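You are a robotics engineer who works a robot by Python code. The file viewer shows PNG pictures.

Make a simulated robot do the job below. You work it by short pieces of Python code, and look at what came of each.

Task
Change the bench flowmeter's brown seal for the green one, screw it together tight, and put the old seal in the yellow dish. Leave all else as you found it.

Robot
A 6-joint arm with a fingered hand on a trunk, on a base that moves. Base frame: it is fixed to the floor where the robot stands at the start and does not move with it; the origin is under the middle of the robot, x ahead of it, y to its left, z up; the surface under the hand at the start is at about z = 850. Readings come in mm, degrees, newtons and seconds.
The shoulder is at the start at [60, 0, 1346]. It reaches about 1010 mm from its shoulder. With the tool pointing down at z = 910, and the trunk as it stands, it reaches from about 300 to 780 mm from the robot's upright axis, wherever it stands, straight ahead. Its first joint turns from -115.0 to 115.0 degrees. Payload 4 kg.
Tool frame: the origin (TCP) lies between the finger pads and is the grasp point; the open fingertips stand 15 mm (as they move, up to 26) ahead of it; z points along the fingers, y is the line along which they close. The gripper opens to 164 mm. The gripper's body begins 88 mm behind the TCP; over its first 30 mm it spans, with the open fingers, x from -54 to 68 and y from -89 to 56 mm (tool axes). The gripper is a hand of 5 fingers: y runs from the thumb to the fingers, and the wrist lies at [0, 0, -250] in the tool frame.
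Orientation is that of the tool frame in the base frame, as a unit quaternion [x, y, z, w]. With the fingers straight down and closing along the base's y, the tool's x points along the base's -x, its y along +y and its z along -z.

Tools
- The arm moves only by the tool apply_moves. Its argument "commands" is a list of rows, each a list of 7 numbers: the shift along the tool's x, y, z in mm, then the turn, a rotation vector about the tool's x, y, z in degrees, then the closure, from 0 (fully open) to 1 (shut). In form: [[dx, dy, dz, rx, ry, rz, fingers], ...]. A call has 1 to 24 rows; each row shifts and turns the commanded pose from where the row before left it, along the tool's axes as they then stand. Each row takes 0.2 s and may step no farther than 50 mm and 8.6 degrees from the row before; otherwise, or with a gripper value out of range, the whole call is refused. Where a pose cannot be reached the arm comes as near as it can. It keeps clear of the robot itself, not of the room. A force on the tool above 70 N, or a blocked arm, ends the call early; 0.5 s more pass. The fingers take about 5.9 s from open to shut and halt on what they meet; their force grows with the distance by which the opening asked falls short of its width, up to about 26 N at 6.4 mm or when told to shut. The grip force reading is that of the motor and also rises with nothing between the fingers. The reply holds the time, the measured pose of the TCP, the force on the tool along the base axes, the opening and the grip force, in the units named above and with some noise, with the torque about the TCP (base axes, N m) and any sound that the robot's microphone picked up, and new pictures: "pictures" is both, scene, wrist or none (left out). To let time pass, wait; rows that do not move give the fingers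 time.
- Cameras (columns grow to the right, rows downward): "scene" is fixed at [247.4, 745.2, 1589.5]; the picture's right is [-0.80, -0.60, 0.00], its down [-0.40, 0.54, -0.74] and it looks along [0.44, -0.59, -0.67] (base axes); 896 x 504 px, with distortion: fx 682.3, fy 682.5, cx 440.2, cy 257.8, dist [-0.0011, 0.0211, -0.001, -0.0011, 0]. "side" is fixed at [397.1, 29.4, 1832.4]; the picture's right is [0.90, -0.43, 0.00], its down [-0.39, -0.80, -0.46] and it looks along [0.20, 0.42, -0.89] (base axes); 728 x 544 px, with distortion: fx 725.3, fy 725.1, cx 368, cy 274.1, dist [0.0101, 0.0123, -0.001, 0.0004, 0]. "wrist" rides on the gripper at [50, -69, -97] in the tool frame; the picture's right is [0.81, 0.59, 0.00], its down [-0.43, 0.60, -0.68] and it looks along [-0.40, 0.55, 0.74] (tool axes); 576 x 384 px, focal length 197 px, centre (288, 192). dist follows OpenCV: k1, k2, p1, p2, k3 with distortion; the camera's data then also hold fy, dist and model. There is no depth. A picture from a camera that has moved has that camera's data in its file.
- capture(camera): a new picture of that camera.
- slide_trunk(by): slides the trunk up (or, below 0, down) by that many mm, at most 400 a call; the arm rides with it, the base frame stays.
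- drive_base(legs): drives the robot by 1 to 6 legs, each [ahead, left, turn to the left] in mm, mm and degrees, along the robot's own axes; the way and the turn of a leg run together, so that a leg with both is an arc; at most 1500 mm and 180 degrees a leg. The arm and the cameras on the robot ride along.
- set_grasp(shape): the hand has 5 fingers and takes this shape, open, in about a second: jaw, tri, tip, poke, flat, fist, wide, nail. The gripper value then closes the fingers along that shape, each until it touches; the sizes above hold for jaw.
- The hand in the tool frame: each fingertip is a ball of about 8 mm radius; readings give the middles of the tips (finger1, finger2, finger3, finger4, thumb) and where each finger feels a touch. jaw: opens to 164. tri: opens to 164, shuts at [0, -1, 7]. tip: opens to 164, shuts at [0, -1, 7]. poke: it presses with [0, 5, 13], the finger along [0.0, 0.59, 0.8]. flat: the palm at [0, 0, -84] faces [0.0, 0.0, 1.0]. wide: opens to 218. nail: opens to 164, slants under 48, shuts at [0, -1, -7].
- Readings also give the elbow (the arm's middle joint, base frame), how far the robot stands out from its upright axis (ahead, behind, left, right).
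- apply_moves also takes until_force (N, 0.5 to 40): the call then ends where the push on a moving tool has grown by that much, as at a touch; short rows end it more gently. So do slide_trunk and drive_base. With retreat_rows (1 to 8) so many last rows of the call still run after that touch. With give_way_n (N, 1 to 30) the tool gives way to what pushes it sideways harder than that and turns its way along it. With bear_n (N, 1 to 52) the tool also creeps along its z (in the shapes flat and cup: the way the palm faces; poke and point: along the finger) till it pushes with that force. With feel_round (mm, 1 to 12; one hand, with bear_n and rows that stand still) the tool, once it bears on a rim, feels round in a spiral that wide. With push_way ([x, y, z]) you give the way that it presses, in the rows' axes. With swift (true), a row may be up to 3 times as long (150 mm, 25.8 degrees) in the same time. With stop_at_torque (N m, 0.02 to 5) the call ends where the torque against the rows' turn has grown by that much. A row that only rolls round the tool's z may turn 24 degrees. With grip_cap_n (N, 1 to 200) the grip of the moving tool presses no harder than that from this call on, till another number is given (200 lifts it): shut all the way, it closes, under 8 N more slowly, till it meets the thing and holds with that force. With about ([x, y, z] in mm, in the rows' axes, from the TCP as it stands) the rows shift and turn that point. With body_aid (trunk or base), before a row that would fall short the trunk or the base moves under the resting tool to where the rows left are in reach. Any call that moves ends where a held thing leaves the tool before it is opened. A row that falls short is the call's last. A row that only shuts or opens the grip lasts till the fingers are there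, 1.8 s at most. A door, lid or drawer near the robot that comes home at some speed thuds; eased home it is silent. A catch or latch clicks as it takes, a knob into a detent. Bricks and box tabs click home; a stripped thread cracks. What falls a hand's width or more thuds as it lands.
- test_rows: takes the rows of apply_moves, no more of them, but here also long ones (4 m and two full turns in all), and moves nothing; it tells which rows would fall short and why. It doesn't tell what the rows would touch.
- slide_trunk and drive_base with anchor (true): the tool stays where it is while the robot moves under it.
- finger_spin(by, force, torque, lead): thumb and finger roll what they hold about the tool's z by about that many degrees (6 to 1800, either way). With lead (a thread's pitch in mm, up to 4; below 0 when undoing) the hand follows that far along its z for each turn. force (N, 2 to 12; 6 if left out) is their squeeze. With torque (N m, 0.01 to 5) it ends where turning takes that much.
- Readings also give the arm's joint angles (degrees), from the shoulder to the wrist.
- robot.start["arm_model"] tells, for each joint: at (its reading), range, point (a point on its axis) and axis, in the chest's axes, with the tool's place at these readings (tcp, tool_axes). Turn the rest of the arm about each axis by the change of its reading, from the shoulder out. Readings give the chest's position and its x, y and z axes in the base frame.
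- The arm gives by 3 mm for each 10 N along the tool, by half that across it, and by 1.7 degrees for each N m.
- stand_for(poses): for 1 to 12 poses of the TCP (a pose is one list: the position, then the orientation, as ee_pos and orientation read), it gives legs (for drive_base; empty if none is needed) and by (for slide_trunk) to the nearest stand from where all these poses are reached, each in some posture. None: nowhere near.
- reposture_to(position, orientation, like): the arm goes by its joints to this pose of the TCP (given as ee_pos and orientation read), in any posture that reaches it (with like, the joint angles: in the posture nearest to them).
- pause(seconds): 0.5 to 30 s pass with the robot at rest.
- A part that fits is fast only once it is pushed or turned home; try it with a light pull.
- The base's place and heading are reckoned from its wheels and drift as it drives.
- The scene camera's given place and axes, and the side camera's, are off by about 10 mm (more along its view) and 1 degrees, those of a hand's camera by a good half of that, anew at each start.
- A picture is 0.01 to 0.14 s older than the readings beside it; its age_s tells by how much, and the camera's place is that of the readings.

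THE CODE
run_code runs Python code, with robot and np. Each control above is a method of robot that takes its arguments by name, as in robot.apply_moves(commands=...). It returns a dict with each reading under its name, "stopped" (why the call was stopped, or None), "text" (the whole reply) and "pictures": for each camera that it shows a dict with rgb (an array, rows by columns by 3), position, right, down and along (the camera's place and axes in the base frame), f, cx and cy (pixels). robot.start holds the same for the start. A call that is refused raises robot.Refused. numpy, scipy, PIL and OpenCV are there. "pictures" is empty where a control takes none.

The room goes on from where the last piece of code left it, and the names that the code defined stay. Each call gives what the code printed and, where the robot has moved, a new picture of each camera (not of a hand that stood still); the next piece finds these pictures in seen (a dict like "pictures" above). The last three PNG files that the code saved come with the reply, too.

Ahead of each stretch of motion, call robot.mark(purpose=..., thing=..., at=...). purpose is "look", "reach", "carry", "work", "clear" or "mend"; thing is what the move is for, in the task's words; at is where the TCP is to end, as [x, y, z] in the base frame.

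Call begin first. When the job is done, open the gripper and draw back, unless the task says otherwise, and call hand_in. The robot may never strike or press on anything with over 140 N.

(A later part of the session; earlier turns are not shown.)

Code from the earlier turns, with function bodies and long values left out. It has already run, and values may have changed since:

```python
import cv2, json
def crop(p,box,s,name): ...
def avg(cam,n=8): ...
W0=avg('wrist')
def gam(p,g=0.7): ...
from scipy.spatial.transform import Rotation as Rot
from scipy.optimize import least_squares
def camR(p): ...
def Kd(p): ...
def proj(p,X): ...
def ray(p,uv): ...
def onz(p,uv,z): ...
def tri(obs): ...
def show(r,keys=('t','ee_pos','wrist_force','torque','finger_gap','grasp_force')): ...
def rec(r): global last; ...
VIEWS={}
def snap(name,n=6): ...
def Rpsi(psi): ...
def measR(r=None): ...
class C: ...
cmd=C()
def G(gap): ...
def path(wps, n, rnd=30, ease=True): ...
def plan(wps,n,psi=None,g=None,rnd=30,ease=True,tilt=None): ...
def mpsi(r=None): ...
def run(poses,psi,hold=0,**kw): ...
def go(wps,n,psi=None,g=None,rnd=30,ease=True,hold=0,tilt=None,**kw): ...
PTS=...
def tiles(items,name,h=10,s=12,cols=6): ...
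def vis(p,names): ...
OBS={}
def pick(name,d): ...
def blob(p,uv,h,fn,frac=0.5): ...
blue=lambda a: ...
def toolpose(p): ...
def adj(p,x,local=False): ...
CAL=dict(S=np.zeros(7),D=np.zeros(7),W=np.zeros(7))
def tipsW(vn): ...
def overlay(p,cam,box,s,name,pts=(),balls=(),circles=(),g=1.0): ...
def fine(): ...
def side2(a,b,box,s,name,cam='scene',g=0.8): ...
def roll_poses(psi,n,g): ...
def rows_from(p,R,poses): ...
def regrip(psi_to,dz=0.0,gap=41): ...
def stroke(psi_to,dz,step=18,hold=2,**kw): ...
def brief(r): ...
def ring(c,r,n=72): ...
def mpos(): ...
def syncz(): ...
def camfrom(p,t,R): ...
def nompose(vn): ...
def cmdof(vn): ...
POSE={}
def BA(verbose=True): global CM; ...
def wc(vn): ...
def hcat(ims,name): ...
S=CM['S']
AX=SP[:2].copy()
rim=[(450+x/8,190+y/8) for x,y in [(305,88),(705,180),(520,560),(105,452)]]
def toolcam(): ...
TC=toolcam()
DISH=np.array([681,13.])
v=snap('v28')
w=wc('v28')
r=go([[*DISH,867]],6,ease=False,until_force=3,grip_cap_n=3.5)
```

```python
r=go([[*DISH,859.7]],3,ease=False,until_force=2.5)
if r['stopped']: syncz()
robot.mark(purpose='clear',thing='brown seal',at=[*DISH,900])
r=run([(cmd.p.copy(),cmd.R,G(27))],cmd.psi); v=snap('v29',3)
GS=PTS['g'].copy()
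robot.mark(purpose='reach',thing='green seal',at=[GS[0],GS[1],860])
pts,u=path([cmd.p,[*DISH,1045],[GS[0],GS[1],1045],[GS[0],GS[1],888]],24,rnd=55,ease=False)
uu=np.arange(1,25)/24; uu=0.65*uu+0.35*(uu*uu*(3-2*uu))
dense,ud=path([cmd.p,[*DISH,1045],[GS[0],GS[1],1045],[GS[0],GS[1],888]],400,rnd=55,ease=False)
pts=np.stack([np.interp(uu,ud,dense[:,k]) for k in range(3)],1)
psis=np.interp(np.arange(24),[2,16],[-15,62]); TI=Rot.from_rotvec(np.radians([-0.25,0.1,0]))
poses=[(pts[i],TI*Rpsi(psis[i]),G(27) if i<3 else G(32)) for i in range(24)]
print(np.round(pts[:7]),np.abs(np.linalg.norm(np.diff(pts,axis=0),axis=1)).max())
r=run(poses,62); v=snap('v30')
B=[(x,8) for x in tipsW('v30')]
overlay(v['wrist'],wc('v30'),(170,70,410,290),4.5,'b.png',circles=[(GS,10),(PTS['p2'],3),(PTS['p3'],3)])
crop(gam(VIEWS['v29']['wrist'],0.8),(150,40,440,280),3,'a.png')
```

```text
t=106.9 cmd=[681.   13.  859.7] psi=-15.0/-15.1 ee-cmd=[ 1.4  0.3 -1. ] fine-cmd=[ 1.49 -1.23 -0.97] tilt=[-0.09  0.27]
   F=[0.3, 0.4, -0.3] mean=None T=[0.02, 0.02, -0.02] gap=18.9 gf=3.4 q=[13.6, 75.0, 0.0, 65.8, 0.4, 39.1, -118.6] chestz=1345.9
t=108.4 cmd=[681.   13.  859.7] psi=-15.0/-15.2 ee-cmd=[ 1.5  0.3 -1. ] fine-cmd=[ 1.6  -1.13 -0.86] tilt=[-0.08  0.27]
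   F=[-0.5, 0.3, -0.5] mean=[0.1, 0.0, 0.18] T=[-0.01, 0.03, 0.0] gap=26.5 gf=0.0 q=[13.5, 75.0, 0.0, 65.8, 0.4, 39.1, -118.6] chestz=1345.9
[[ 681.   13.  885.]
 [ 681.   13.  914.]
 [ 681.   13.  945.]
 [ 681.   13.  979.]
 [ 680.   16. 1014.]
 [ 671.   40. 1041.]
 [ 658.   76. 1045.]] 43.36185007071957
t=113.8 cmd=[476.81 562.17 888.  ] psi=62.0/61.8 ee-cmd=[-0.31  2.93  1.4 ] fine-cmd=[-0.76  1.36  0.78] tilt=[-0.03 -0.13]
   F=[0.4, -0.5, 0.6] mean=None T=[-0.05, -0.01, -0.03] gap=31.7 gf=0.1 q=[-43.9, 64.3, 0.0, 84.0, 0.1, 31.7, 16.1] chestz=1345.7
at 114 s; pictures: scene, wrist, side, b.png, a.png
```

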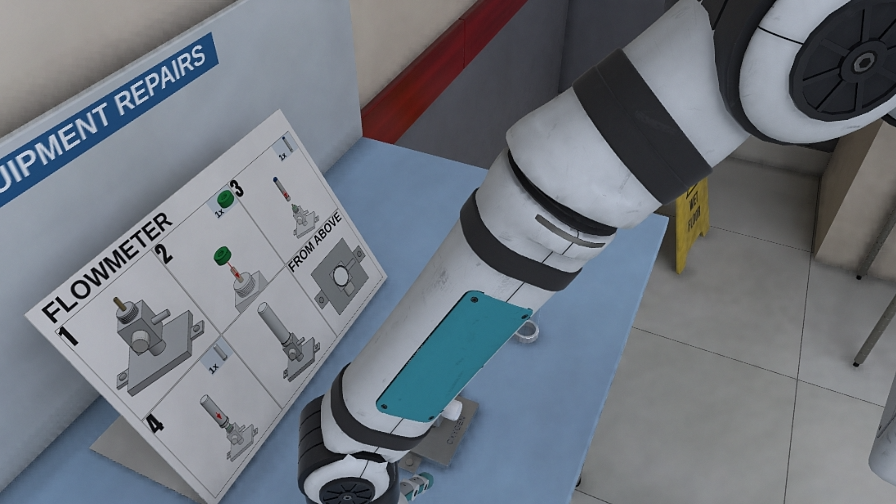

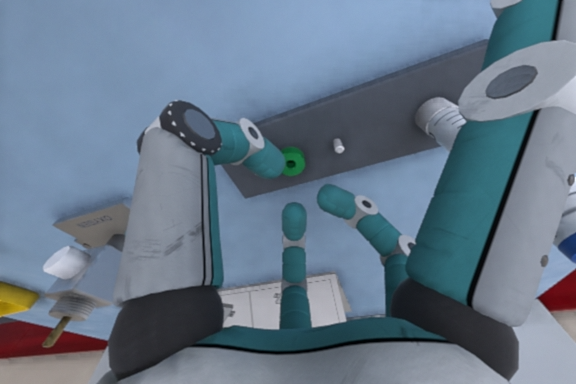

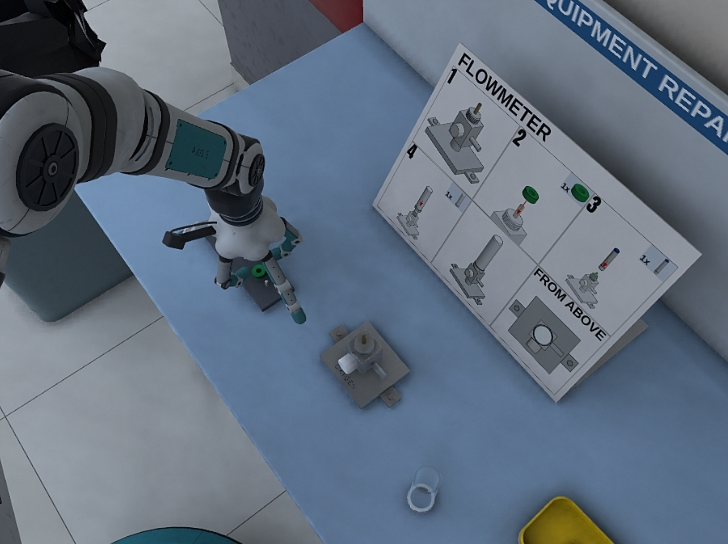

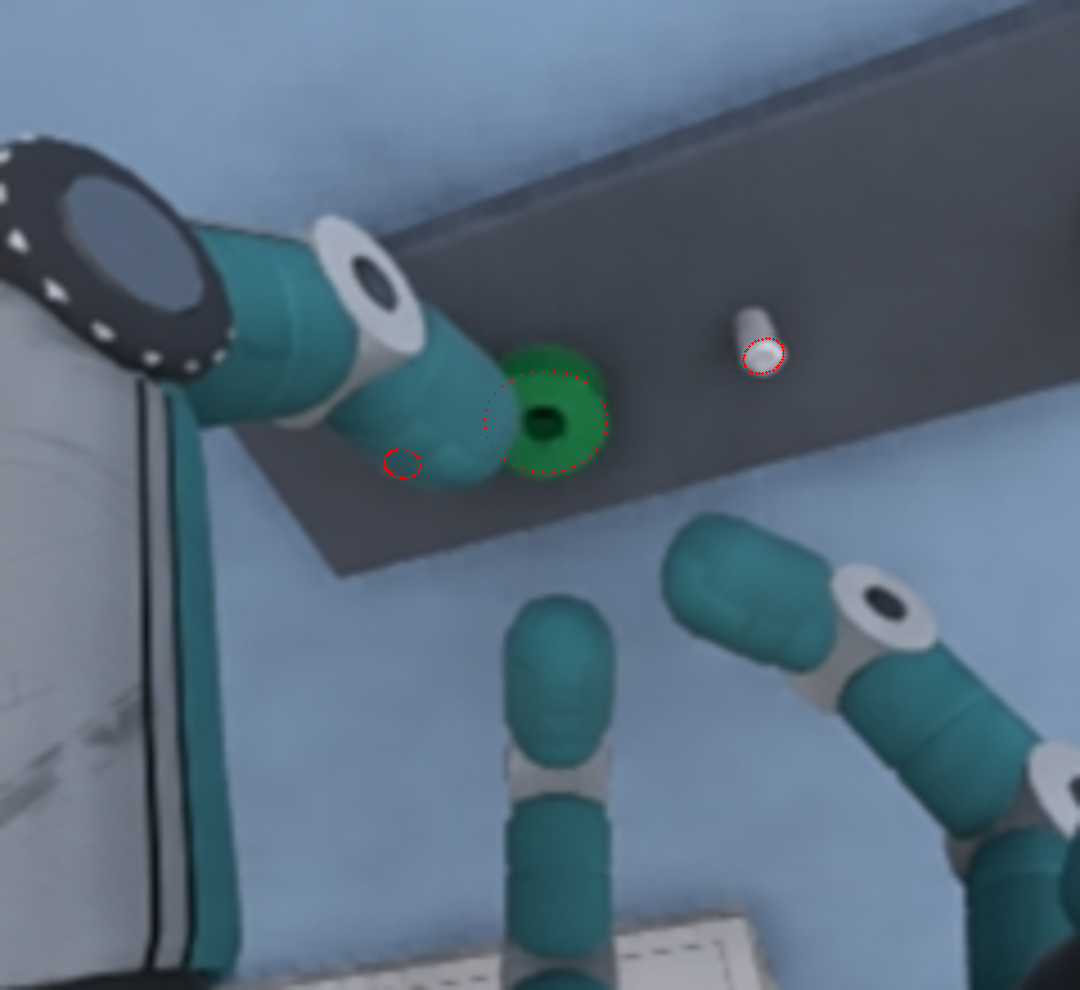

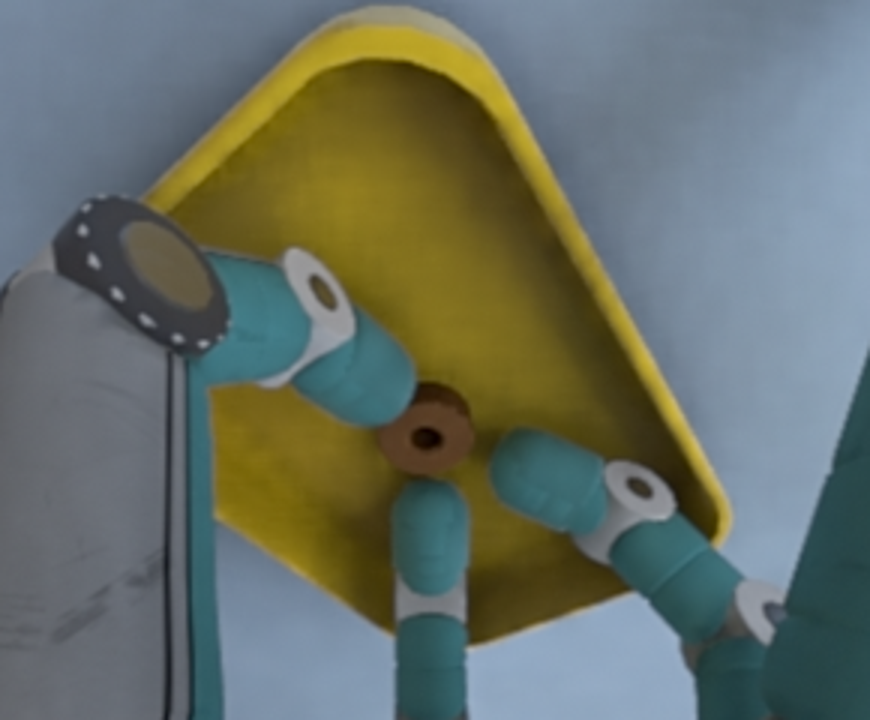

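```python
x,y=477.3,559.8
r=go([[x,y,876],[x,y,865]],4,ease=False,rnd=5,tilt=[-0.15,0.1,0]) if False else None
poses,ps=plan([[x,y,876],[x,y,864]],4,ease=False,rnd=5,tilt=[-0.2,0.1,0])
poses+=[(np.array([x,y,z]),poses[-1][1],cmd.g) for z in np.arange(862.5,854,-1.5)]
r=run(poses,ps,until_force=3)
if r['stopped']: syncz()
print(mpos(),r['fingertips'],r.get('touch')); v=snap('v31',4)
overlay(v['wrist'],TC,(235,120,355,240),7,'a.png',circles=[([0,0,-7.5],10),([0,0,-7.5],3.5)],g=0.8)
```

```text
STOPPED: stopped in row 10: the force on the tool changed by as much as was asked; the commanded pose now lies on the row's line, as far along as the tool got
  >> stopped in row 10: the force on the tool changed by as much as was asked; the commanded pose now lies on the row's line, as far along as the tool got
t=116.4 cmd=[477.3 559.8 855. ] psi=62.0/61.8 ee-cmd=[0.6 2.4 4.6] fine-cmd=[1.31 0.94 5.46] tilt=[-0.12 -0.13]
   F=[-0.5, -0.9, 2.0] mean=None T=[-0.01, 0.01, 0.01] gap=32.5 gf=0.2 q=[-43.6, 68.1, 0.0, 81.5, 0.1, 30.3, 15.8] chestz=1345.7
[478.25 561.47 860.03] [[113.5, -36.6, -10.4], [13.9, 18.9, -8.3], [-14.0, 19.4, -8.1], [-112.1, -35.6, -9.7], [-0.9, -24.5, -7.3]] [None, None, None, None, [0.0, -23.7, 0.1]]
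at 116 s; pictures: scene, wrist, side, a.png
```

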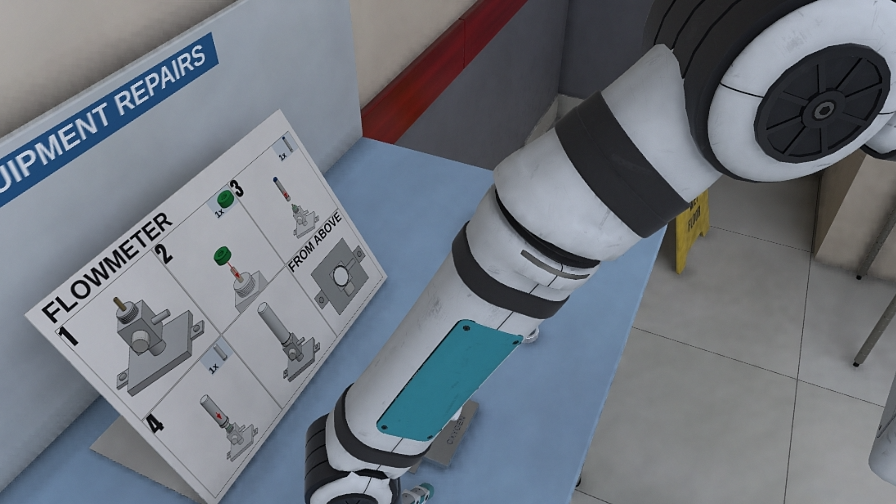

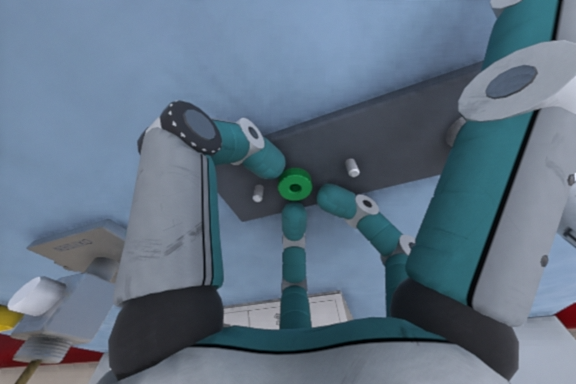

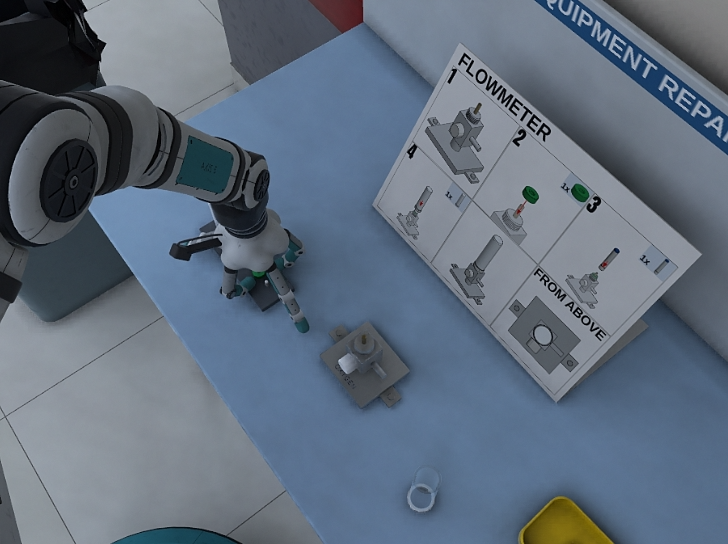

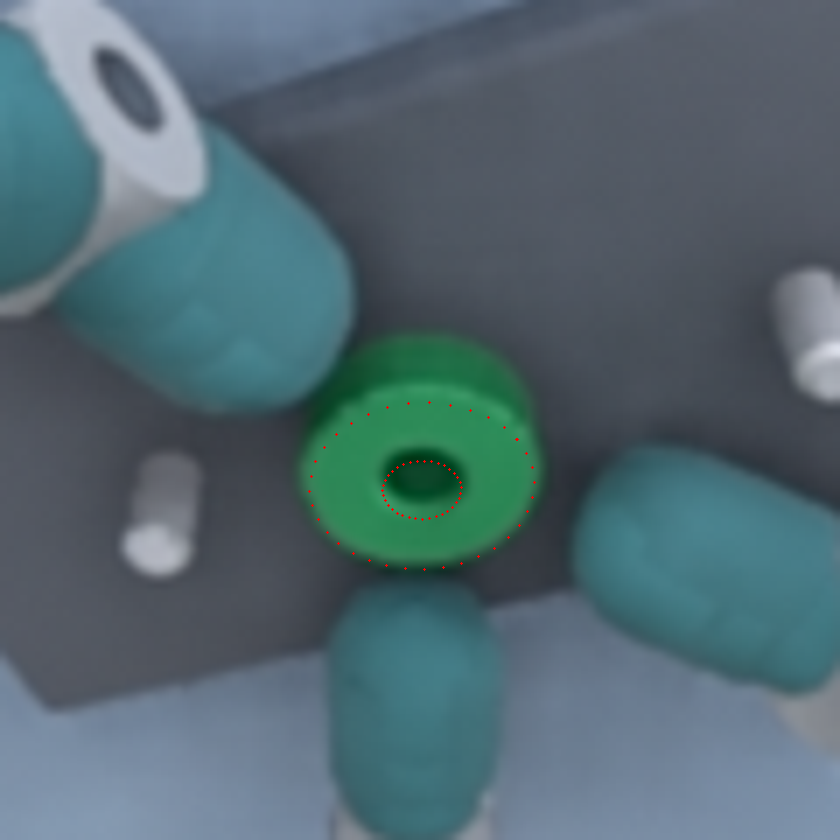

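```python
r=run([(cmd.p.copy(),cmd.R,cmd.g)]*2+[(cmd.p.copy(),cmd.R,1.0)]*4,cmd.psi,grip_cap_n=5,bear_n=3.5); print(r['fingertips'],r.get('touch')); syncz()
v=snap('v32',4)
overlay(v['wrist'],TC,(235,120,355,240),7,'a.png',circles=[([0,0,-7.5],10),([0,0,-7.5],3.5)],g=0.8)
```

```text
t=118.8 cmd=[477.3  559.8  860.03] psi=62.0/61.8 ee-cmd=[ 1.5   2.2  -0.53] fine-cmd=[ 1.61  0.36 -1.32] tilt=[ 0.   -0.03]
   F=[-0.6, 1.2, 3.2] mean=[-0.25, 0.01, 2.85] T=[-0.01, 0.01, -0.05] gap=18.6 gf=5.1 q=[-43.6, 68.3, 0.0, 81.4, 0.1, 30.3, 15.7] chestz=1345.8
[[96.6, -30.8, 1.7], [10.2, 14.4, -8.0], [-8.9, 13.2, -8.2], [-98.6, -31.3, -0.3], [0.1, -16.7, -8.1]] [None, [8.2, 9.4, -6.2], [-5.3, 9.2, -6.7], None, [-0.9, -12.0, -5.5]]
at 119 s; pictures: scene, wrist, side, a.png
```

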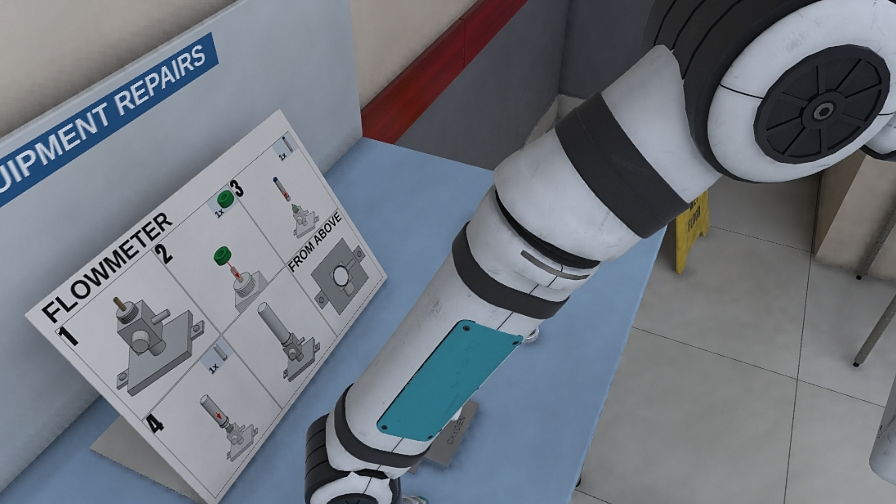

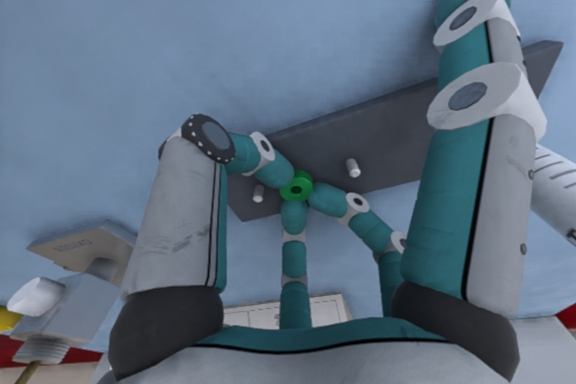

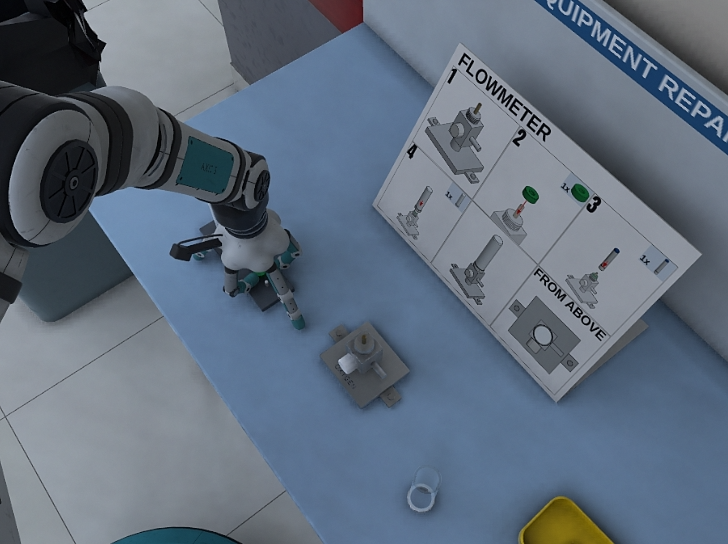

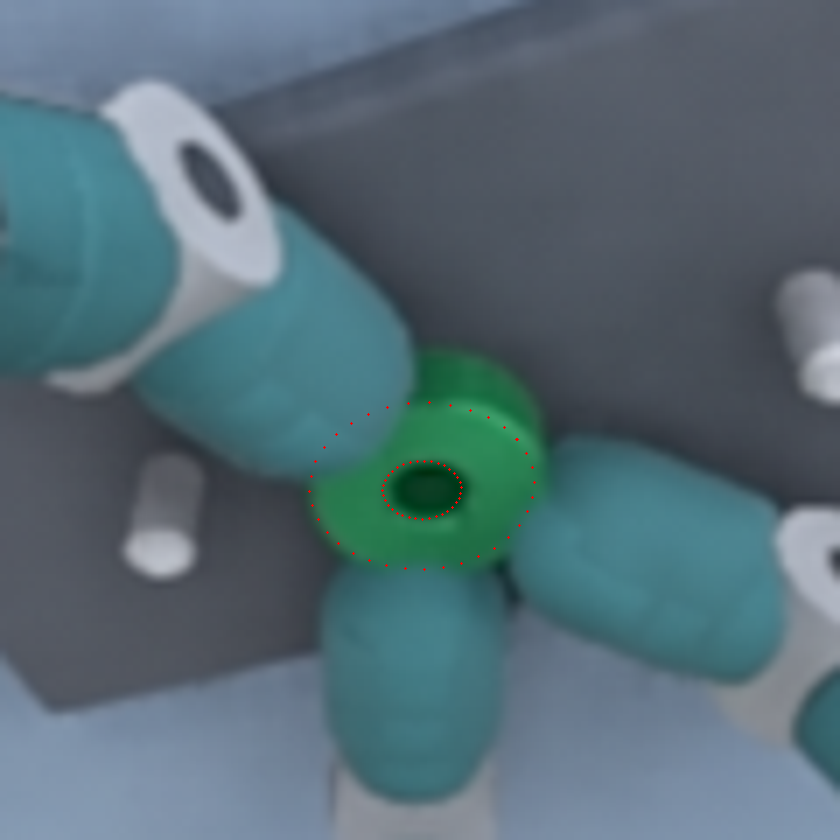

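```python
robot.mark(purpose='carry',thing='green seal',at=[*AX,937])
p0=cmd.p.copy(); first=[(p0+[0,0,z],cmd.R,1.0) for z in (6,14,22)]
cmd.p=first[-1][0]; poses,ps=plan([[p0[0],p0[1],1005],[557.0,359.6,1005],[557.0,359.6,974]],16,psi=30,rnd=35,tilt=[-0.2,0.1,0]); cmd.p=p0
r=run(first+poses,ps); print(r['fingertips'],r.get('touch')); v=snap('v33',8)
hcat([overlay(v['wrist'],TC,(265,140,325,215),12,None,circles=[([0,0,-7.5],10),([0,0,-7.5],3.5)],pts=[[0,0,z] for z in (10,15,20,25,30,35)],g=0.8),overlay(v['scene'],S,(410,350,450,400),18,None,pts=[[*AX,z] for z in (937,955.4,975,980,985)],g=0.8)],'a.png')
tiles([('v33:'+n,wc('v33'),uv) for n,uv in vis(wc('v33'),['A','B','C','s1','s2','k2'])],'b.png')
```

```text
t=123.0 cmd=[557.  359.6 974. ] psi=30.0/29.9 ee-cmd=[-1.6  2.  -0.4] fine-cmd=[-1.55  1.32 -1.89] tilt=[0.21 0.21]
   F=[-0.8, 0.0, -0.9] mean=None T=[-0.03, -0.01, 0.02] gap=17.7 gf=5.0 q=[-21.9, 48.7, 0.0, 100.1, 0.2, 30.9, -37.8] chestz=1344.9
[[93.5, -29.9, 3.1], [10.2, 14.4, -8.0], [-8.9, 13.2, -8.2], [-92.8, -29.7, 2.4], [0.1, -16.7, -8.1]] [None, [6.9, 7.9, -7.0], [-6.0, 8.2, -7.9], None, [-0.1, -9.9, -8.1]]
at 123 s; pictures: scene, wrist, side, a.png, b.png
```

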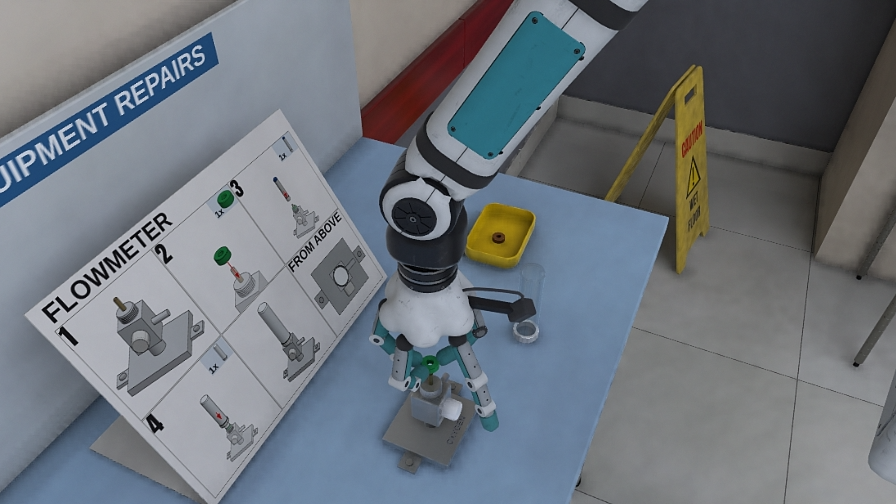

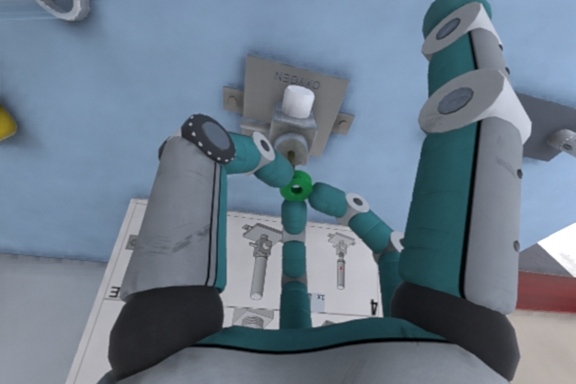

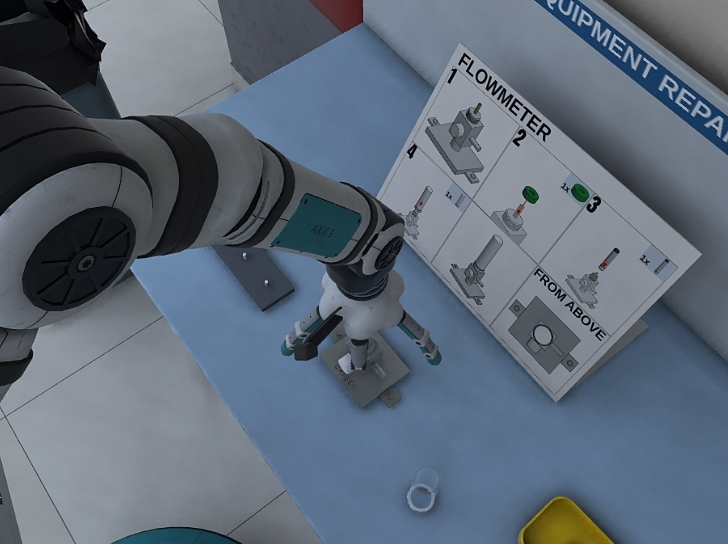

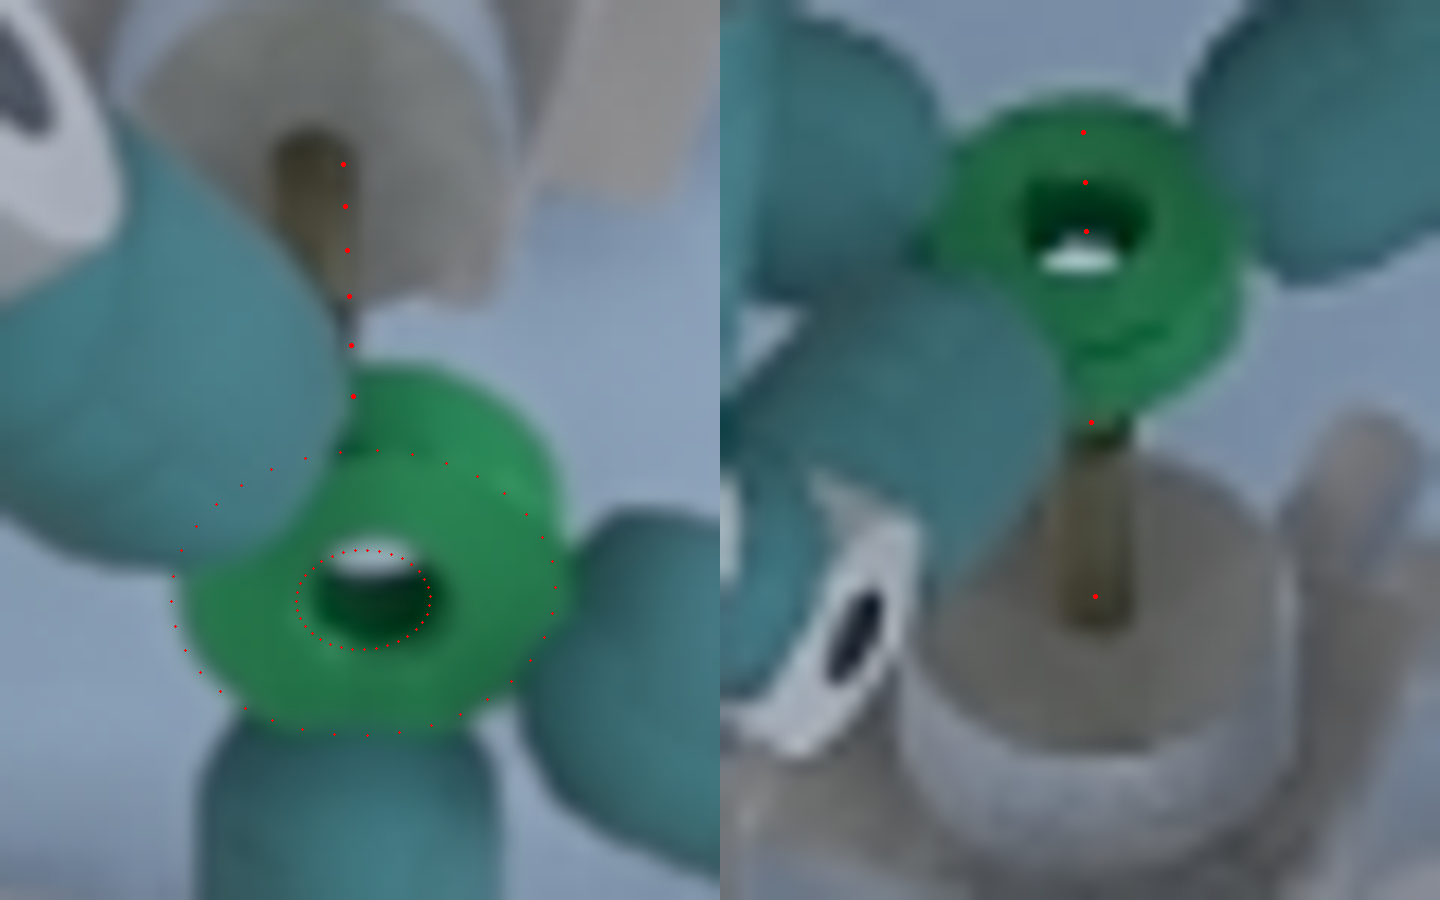

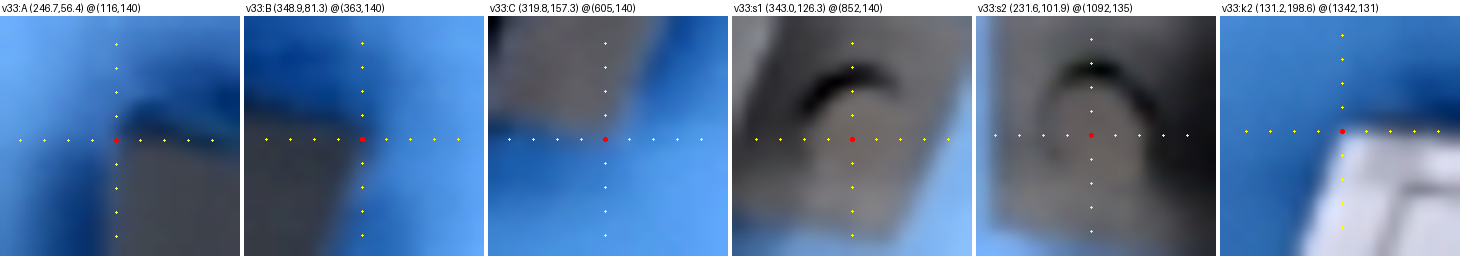

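```python
def pnp(vn):
    t0,R0_=nompose(vn); ks=[k for k in OBS if k[0]==vn]
    def f(e):
        cam=adj(camfrom(VIEWS[vn]['wrist'],t0+e[:3],Rot.from_rotvec(np.radians(e[3:]))*R0_),CAL['W'])
        return np.r_[np.ravel([(proj(cam,PTS[k[1]])-OBS[k])/0.3 for k in ks]),e/[.7,.7,.7,.09,.09,.09]]
    s=least_squares(f,np.zeros(6)); e=s.x; POSE[vn]=(t0+e[:3],Rot.from_rotvec(np.radians(e[3:]))*R0_); print(vn,'cost',round(s.cost,1),'pose',POSE[vn][0],'-cmd',POSE[vn][0]-cmd.p)
pick('b.png',{'v33:A':(122,136),'v33:B':(368,130),'v33:C':(610,138),'v33:s1':(857,139),'v33:s2':(1096,135),'v33:k2':(1341,127)})
pnp('v33'); w=wc('v33')
X,e=tri([(w,(265+378/12,140+590/12)),(S,(410+366/18,350+222/18))]); print(X,e,'offset',X[:2]-AX)
t,R=POSE['v33']; SEAL=R.inv().apply(X-t); print('in tool',SEAL)
print('spigot base pred',(proj(w,[*AX,937])-[265,140])*12, 'seen ~ (315,165)')
```

```text
v33 cost 2.8 pose [555.87 361.05 972.79] -cmd [-1.13  1.45 -1.21]
[555.82 361.82 979.33] [array([-0.2,  0.2]), array([0.1, 0.1])] offset [-1.86  2.19]
in tool [ 0.41  0.66 -6.54]
spigot base pred [311.85 170.67] seen ~ (315,165)
at 123 s; pictures: none, as the robot has not moved
```

```python
r=go([cmd.p+[1.7,-2.2,-6],cmd.p+[1.7,-2.2,-13.5]],4,rnd=3,ease=False,tilt=[-0.2,0.1,0]); v=snap('v34',8)
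hcat([overlay(v['wrist'],TC,(265,140,325,215),12,None,circles=[(SEAL,10),(SEAL,3.5)],pts=[SEAL+[0,0,z] for z in (20,25,30)],g=0.8),overlay(v['scene'],S,(410,350,450,400),18,None,pts=[[*AX,z] for z in (937,955.4,965.8)],g=0.8)],'a.png')
tiles([('v34:'+n,wc('v34'),uv) for n,uv in vis(wc('v34'),['A','B','C','s1','s2','k2'])],'b.png')
```

```text
t=124.1 cmd=[558.7 357.4 960.5] psi=30.0/30.0 ee-cmd=[ 1.5  2.2 -2.2] fine-cmd=[ 1.73  1.8  -3.03] tilt=[0.14 0.13]
   F=[0.8, 0.2, -0.1] mean=None T=[0.01, -0.03, 0.01] gap=17.5 gf=5.1 q=[-21.6, 50.9, 0.0, 98.6, 0.2, 30.2, -38.1] chestz=1344.9
at 124 s; pictures: scene, wrist, side, a.png, b.png
```

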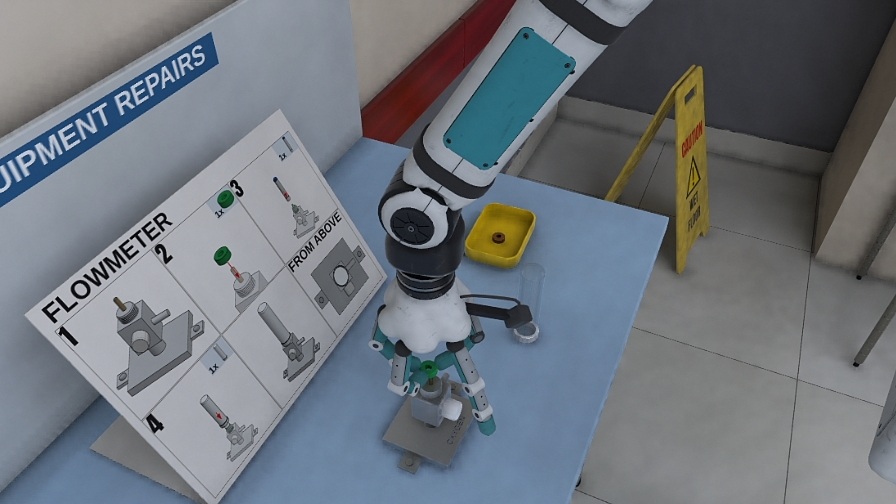

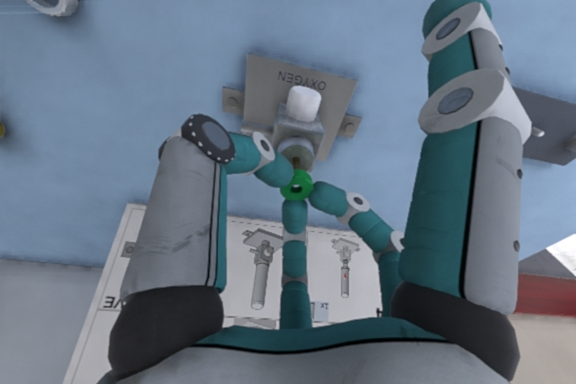

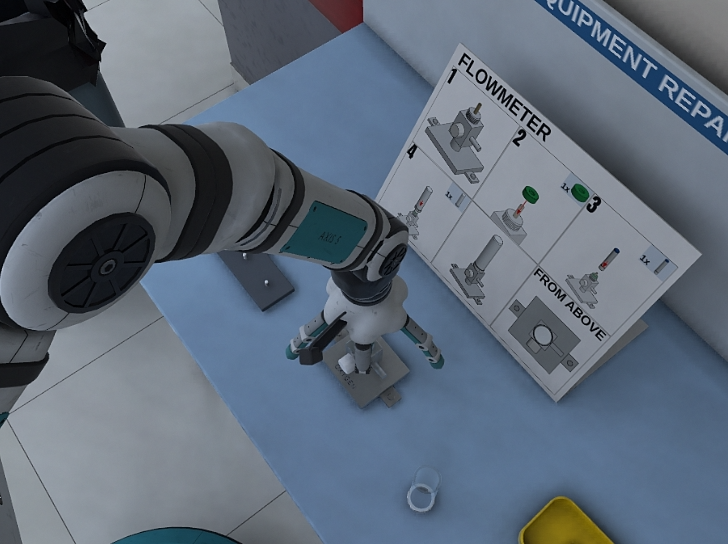

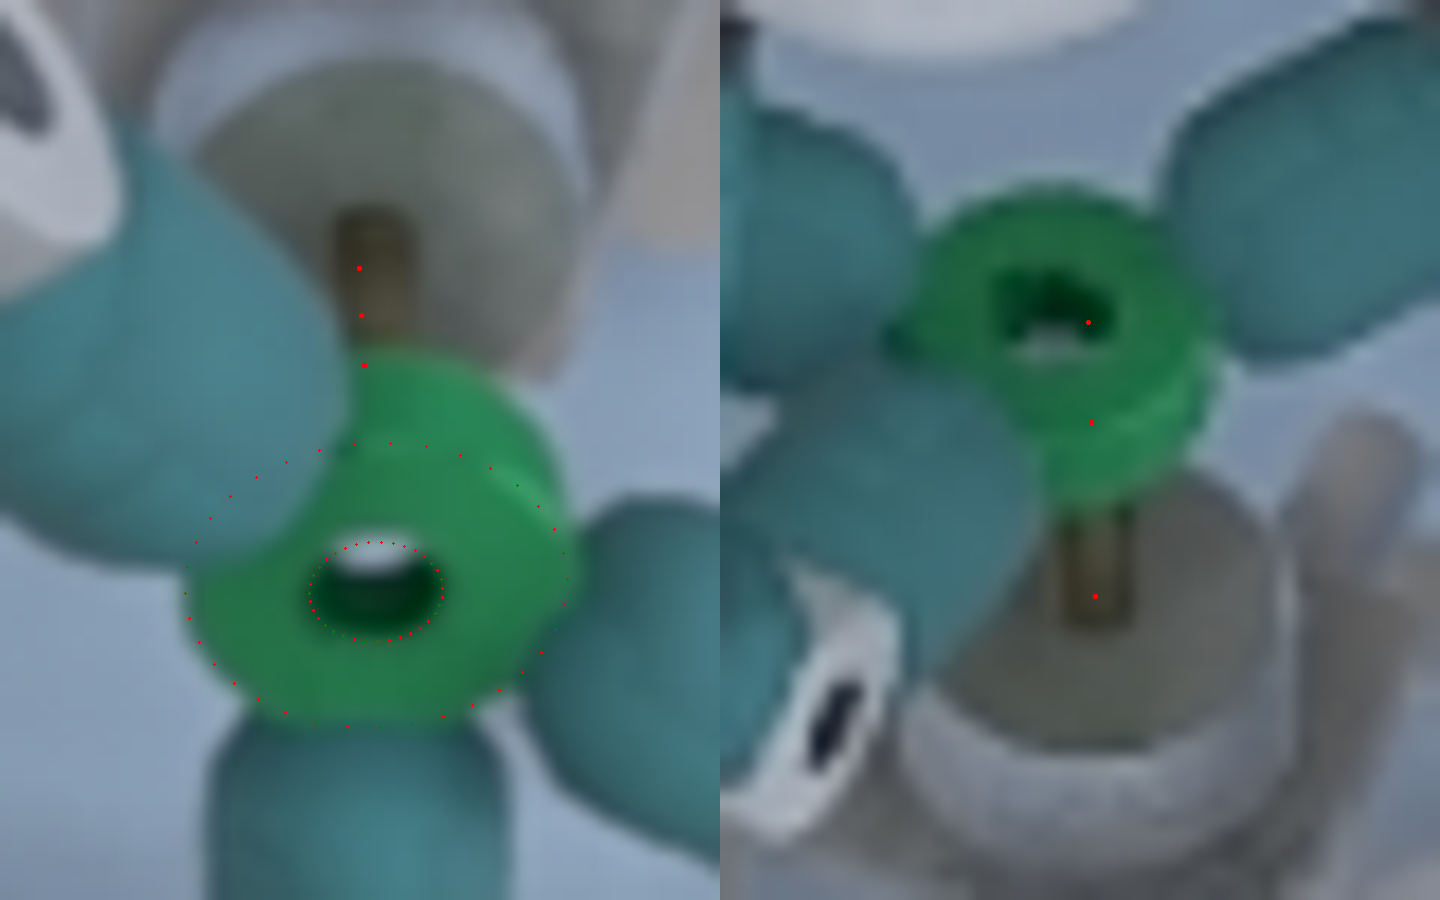

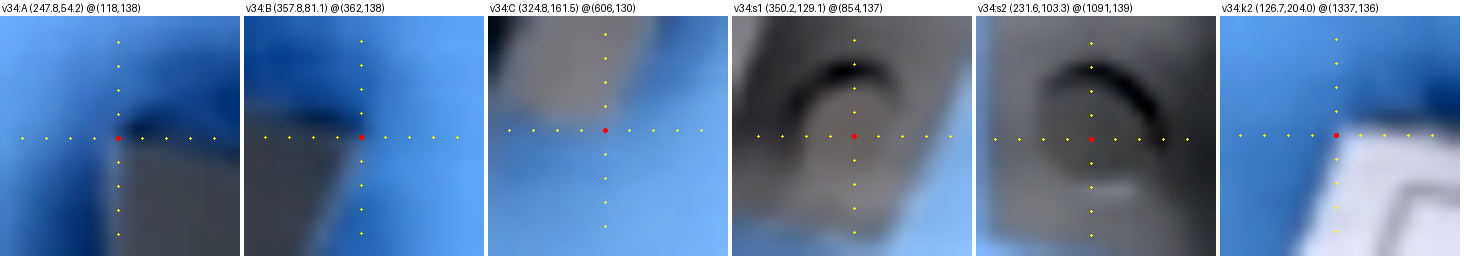

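```python
pick('b.png',{'v34:A':(117,137),'v34:B':(363,137),'v34:C':(612,130),'v34:s1':(850,138),'v34:s2':(1090,136),'v34:k2':(1340,125)})
pnp('v34'); w=wc('v34')
X,e=tri([(w,(265+378/12,140+586/12)),(S,(410+334/18,350+311/18))]); print(X,e,'offset',X[:2]-AX)
off=X[:2]-AX
r=go([cmd.p+[-off[0]*0.85,-off[1]*0.85,0]],3,ease=False,tilt=[-0.2,0.1,0],until_force=2); v=snap('v35',8)
def sealview(v):
    hcat([overlay(v['wrist'],TC,(265,140,325,215),12,None,circles=[(SEAL,10),(SEAL,3.5)],pts=[SEAL+[0,0,z] for z in (20,25,30)],g=0.8),overlay(v['scene'],S,(410,350,450,400),18,None,pts=[[*AX,z] for z in (937,944.6,955.4,964.5)],g=0.8)],'a.png')
sealview(v)
def track(v_from,v_to,names,h=9):
    # follow picked landmarks from one wrist picture into the next
    a=cv2.cvtColor(VIEWS[v_from]['wrist']['rgb'],cv2.COLOR_RGB2GRAY);b=cv2.cvtColor(VIEWS[v_to]['wrist']['rgb'],cv2.COLOR_RGB2GRAY)
    A=VIEWS[v_from]['wrist']['f32'].astype(np.float32);Bm=VIEWS[v_to]['wrist']['f32'].astype(np.float32)
    for n in names:
        u=OBS[v_from,n]; g=proj(wc(v_to),PTS[n]); T=cv2.getRectSubPix(A,(2*h+1,2*h+1),tuple(map(float,u-.5))); T=T-T.mean((0,1)); T/=np.linalg.norm(T)
        def sc(d):
            Q=cv2.getRectSubPix(Bm,(2*h+1,2*h+1),tuple(map(float,g+d-.5))); Q=Q-Q.mean((0,1)); return (Q*T).sum()/np.linalg.norm(Q)
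        best=max(((sc(np.array([i,j])),i,j) for i in np.arange(-4,4.1,.5) for j in np.arange(-4,4.1,.5)))
        best=max(((sc(np.array([i,j])),i,j) for i in best[1]+np.arange(-.5,.51,.1) for j in best[2]+np.arange(-.5,.51,.1)))
        if best[0]>0.85: OBS[v_to,n]=g+best[1:]
    pnp(v_to)
track('v34','v35',['A','B','C','s1','s2','k2']); t,R=POSE['v35']; print(t+R.apply(SEAL)-np.r_[AX,0])
```

```text
v34 cost 4.9 pose [560.23 359.54 958.12] -cmd [ 1.53  2.14 -2.38]
[559.93 360.03 965.05] [array([-0.4,  0.6]), array([0.2, 0.3])] offset [2.25 0.4 ]
t=125.1 cmd=[556.78 357.06 960.5 ] psi=30.0/30.0 ee-cmd=[ 1.12  1.34 -1.5 ] fine-cmd=[ 1.18  0.87 -2.49] tilt=[0.15 0.16]
   F=[0.2, -0.2, 0.2] mean=None T=[0.01, -0.01, -0.02] gap=17.5 gf=5.5 q=[-21.6, 50.6, 0.0, 99.2, 0.2, 29.9, -38.1] chestz=1344.9
v35 cost 10.0 pose [558.48 358.48 958.14] -cmd [ 1.7   1.42 -2.36]
[  0.75  -0.38 964.68]
at 125 s; pictures: scene, wrist, side, a.png
```

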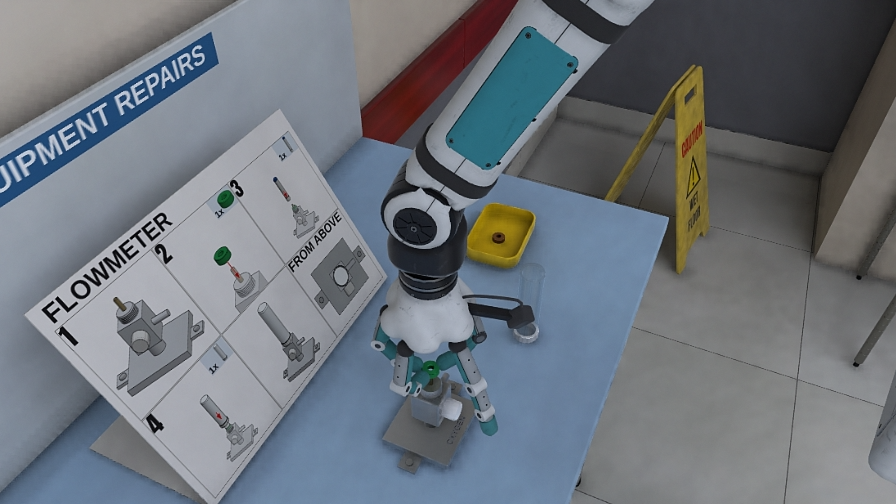

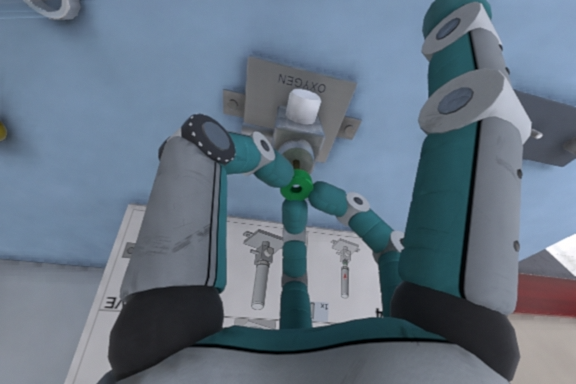

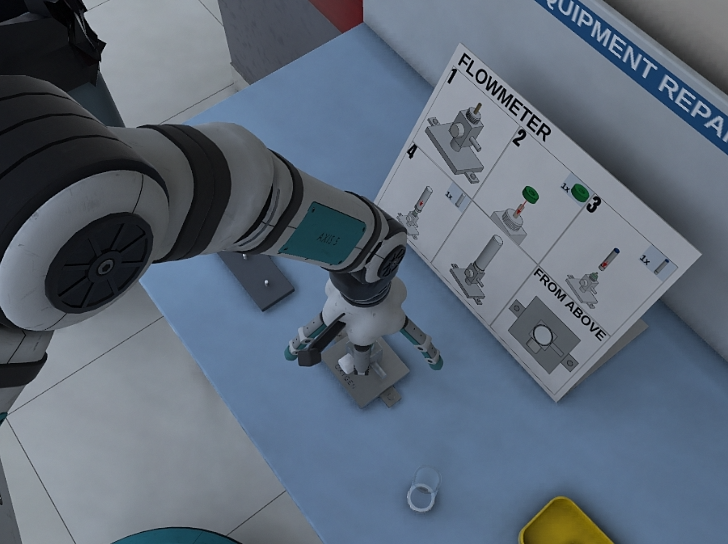

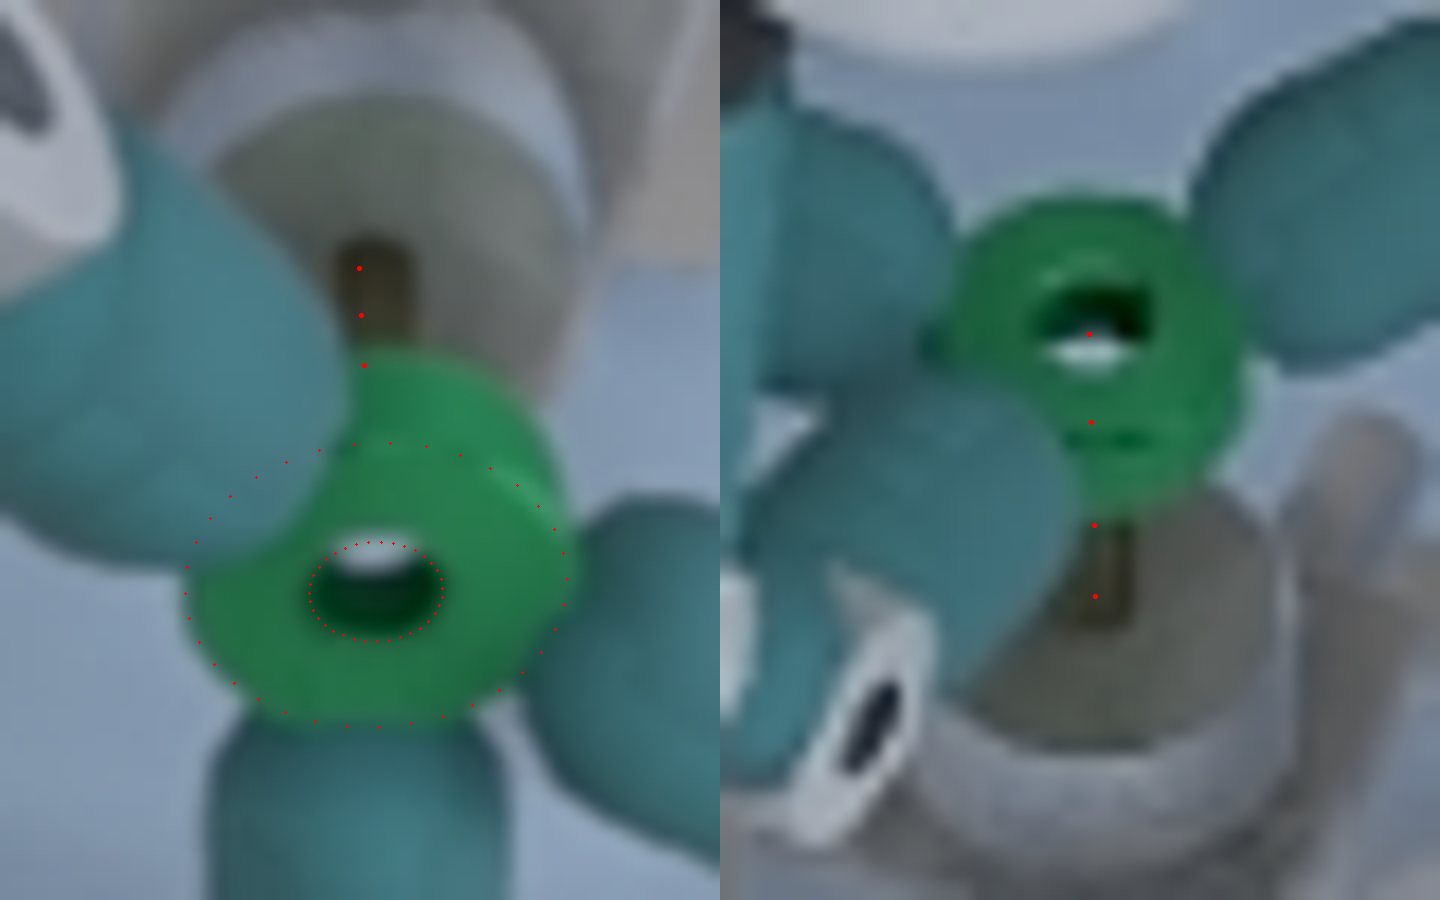

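```python
p=cmd.p+[-0.55,0.7,0]
poses=[(p,cmd.R,1.0)]+[(p+[0,0,-z],cmd.R,1.0) for z in (1,2,3,4.5,6,8.5,11,14,16.5,18.5,20,21.5,23)]
r=run(poses,cmd.psi,until_force=2)
if r['stopped']: syncz()
print(mpos(),r['fingertips'],r.get('touch')); v=snap('v36',8); sealview(v)
```

```text
t=128.4 cmd=[556.23 357.76 937.5 ] psi=30.0/30.0 ee-cmd=[ 2.17  1.54 -1.  ] fine-cmd=[1.08 0.29 0.02] tilt=[0.2  0.08]
   F=[0.7, 1.7, 1.4] mean=None T=[0.01, -0.01, 0.01] gap=17.8 gf=4.8 q=[-21.5, 53.4, 0.0, 98.1, 0.2, 28.2, -38.2] chestz=1344.9
[557.86 358.67 937.01] [[93.5, -29.9, 3.1], [9.9, 13.7, -7.6], [-8.9, 13.2, -8.2], [-92.8, -29.7, 2.4], [0.1, -16.7, -8.1]] [None, [7.2, 9.1, -7.2], [-6.2, 7.5, -8.0], None, [0.0, -9.9, -7.3]]
at 128 s; pictures: scene, wrist, side, a.png
```

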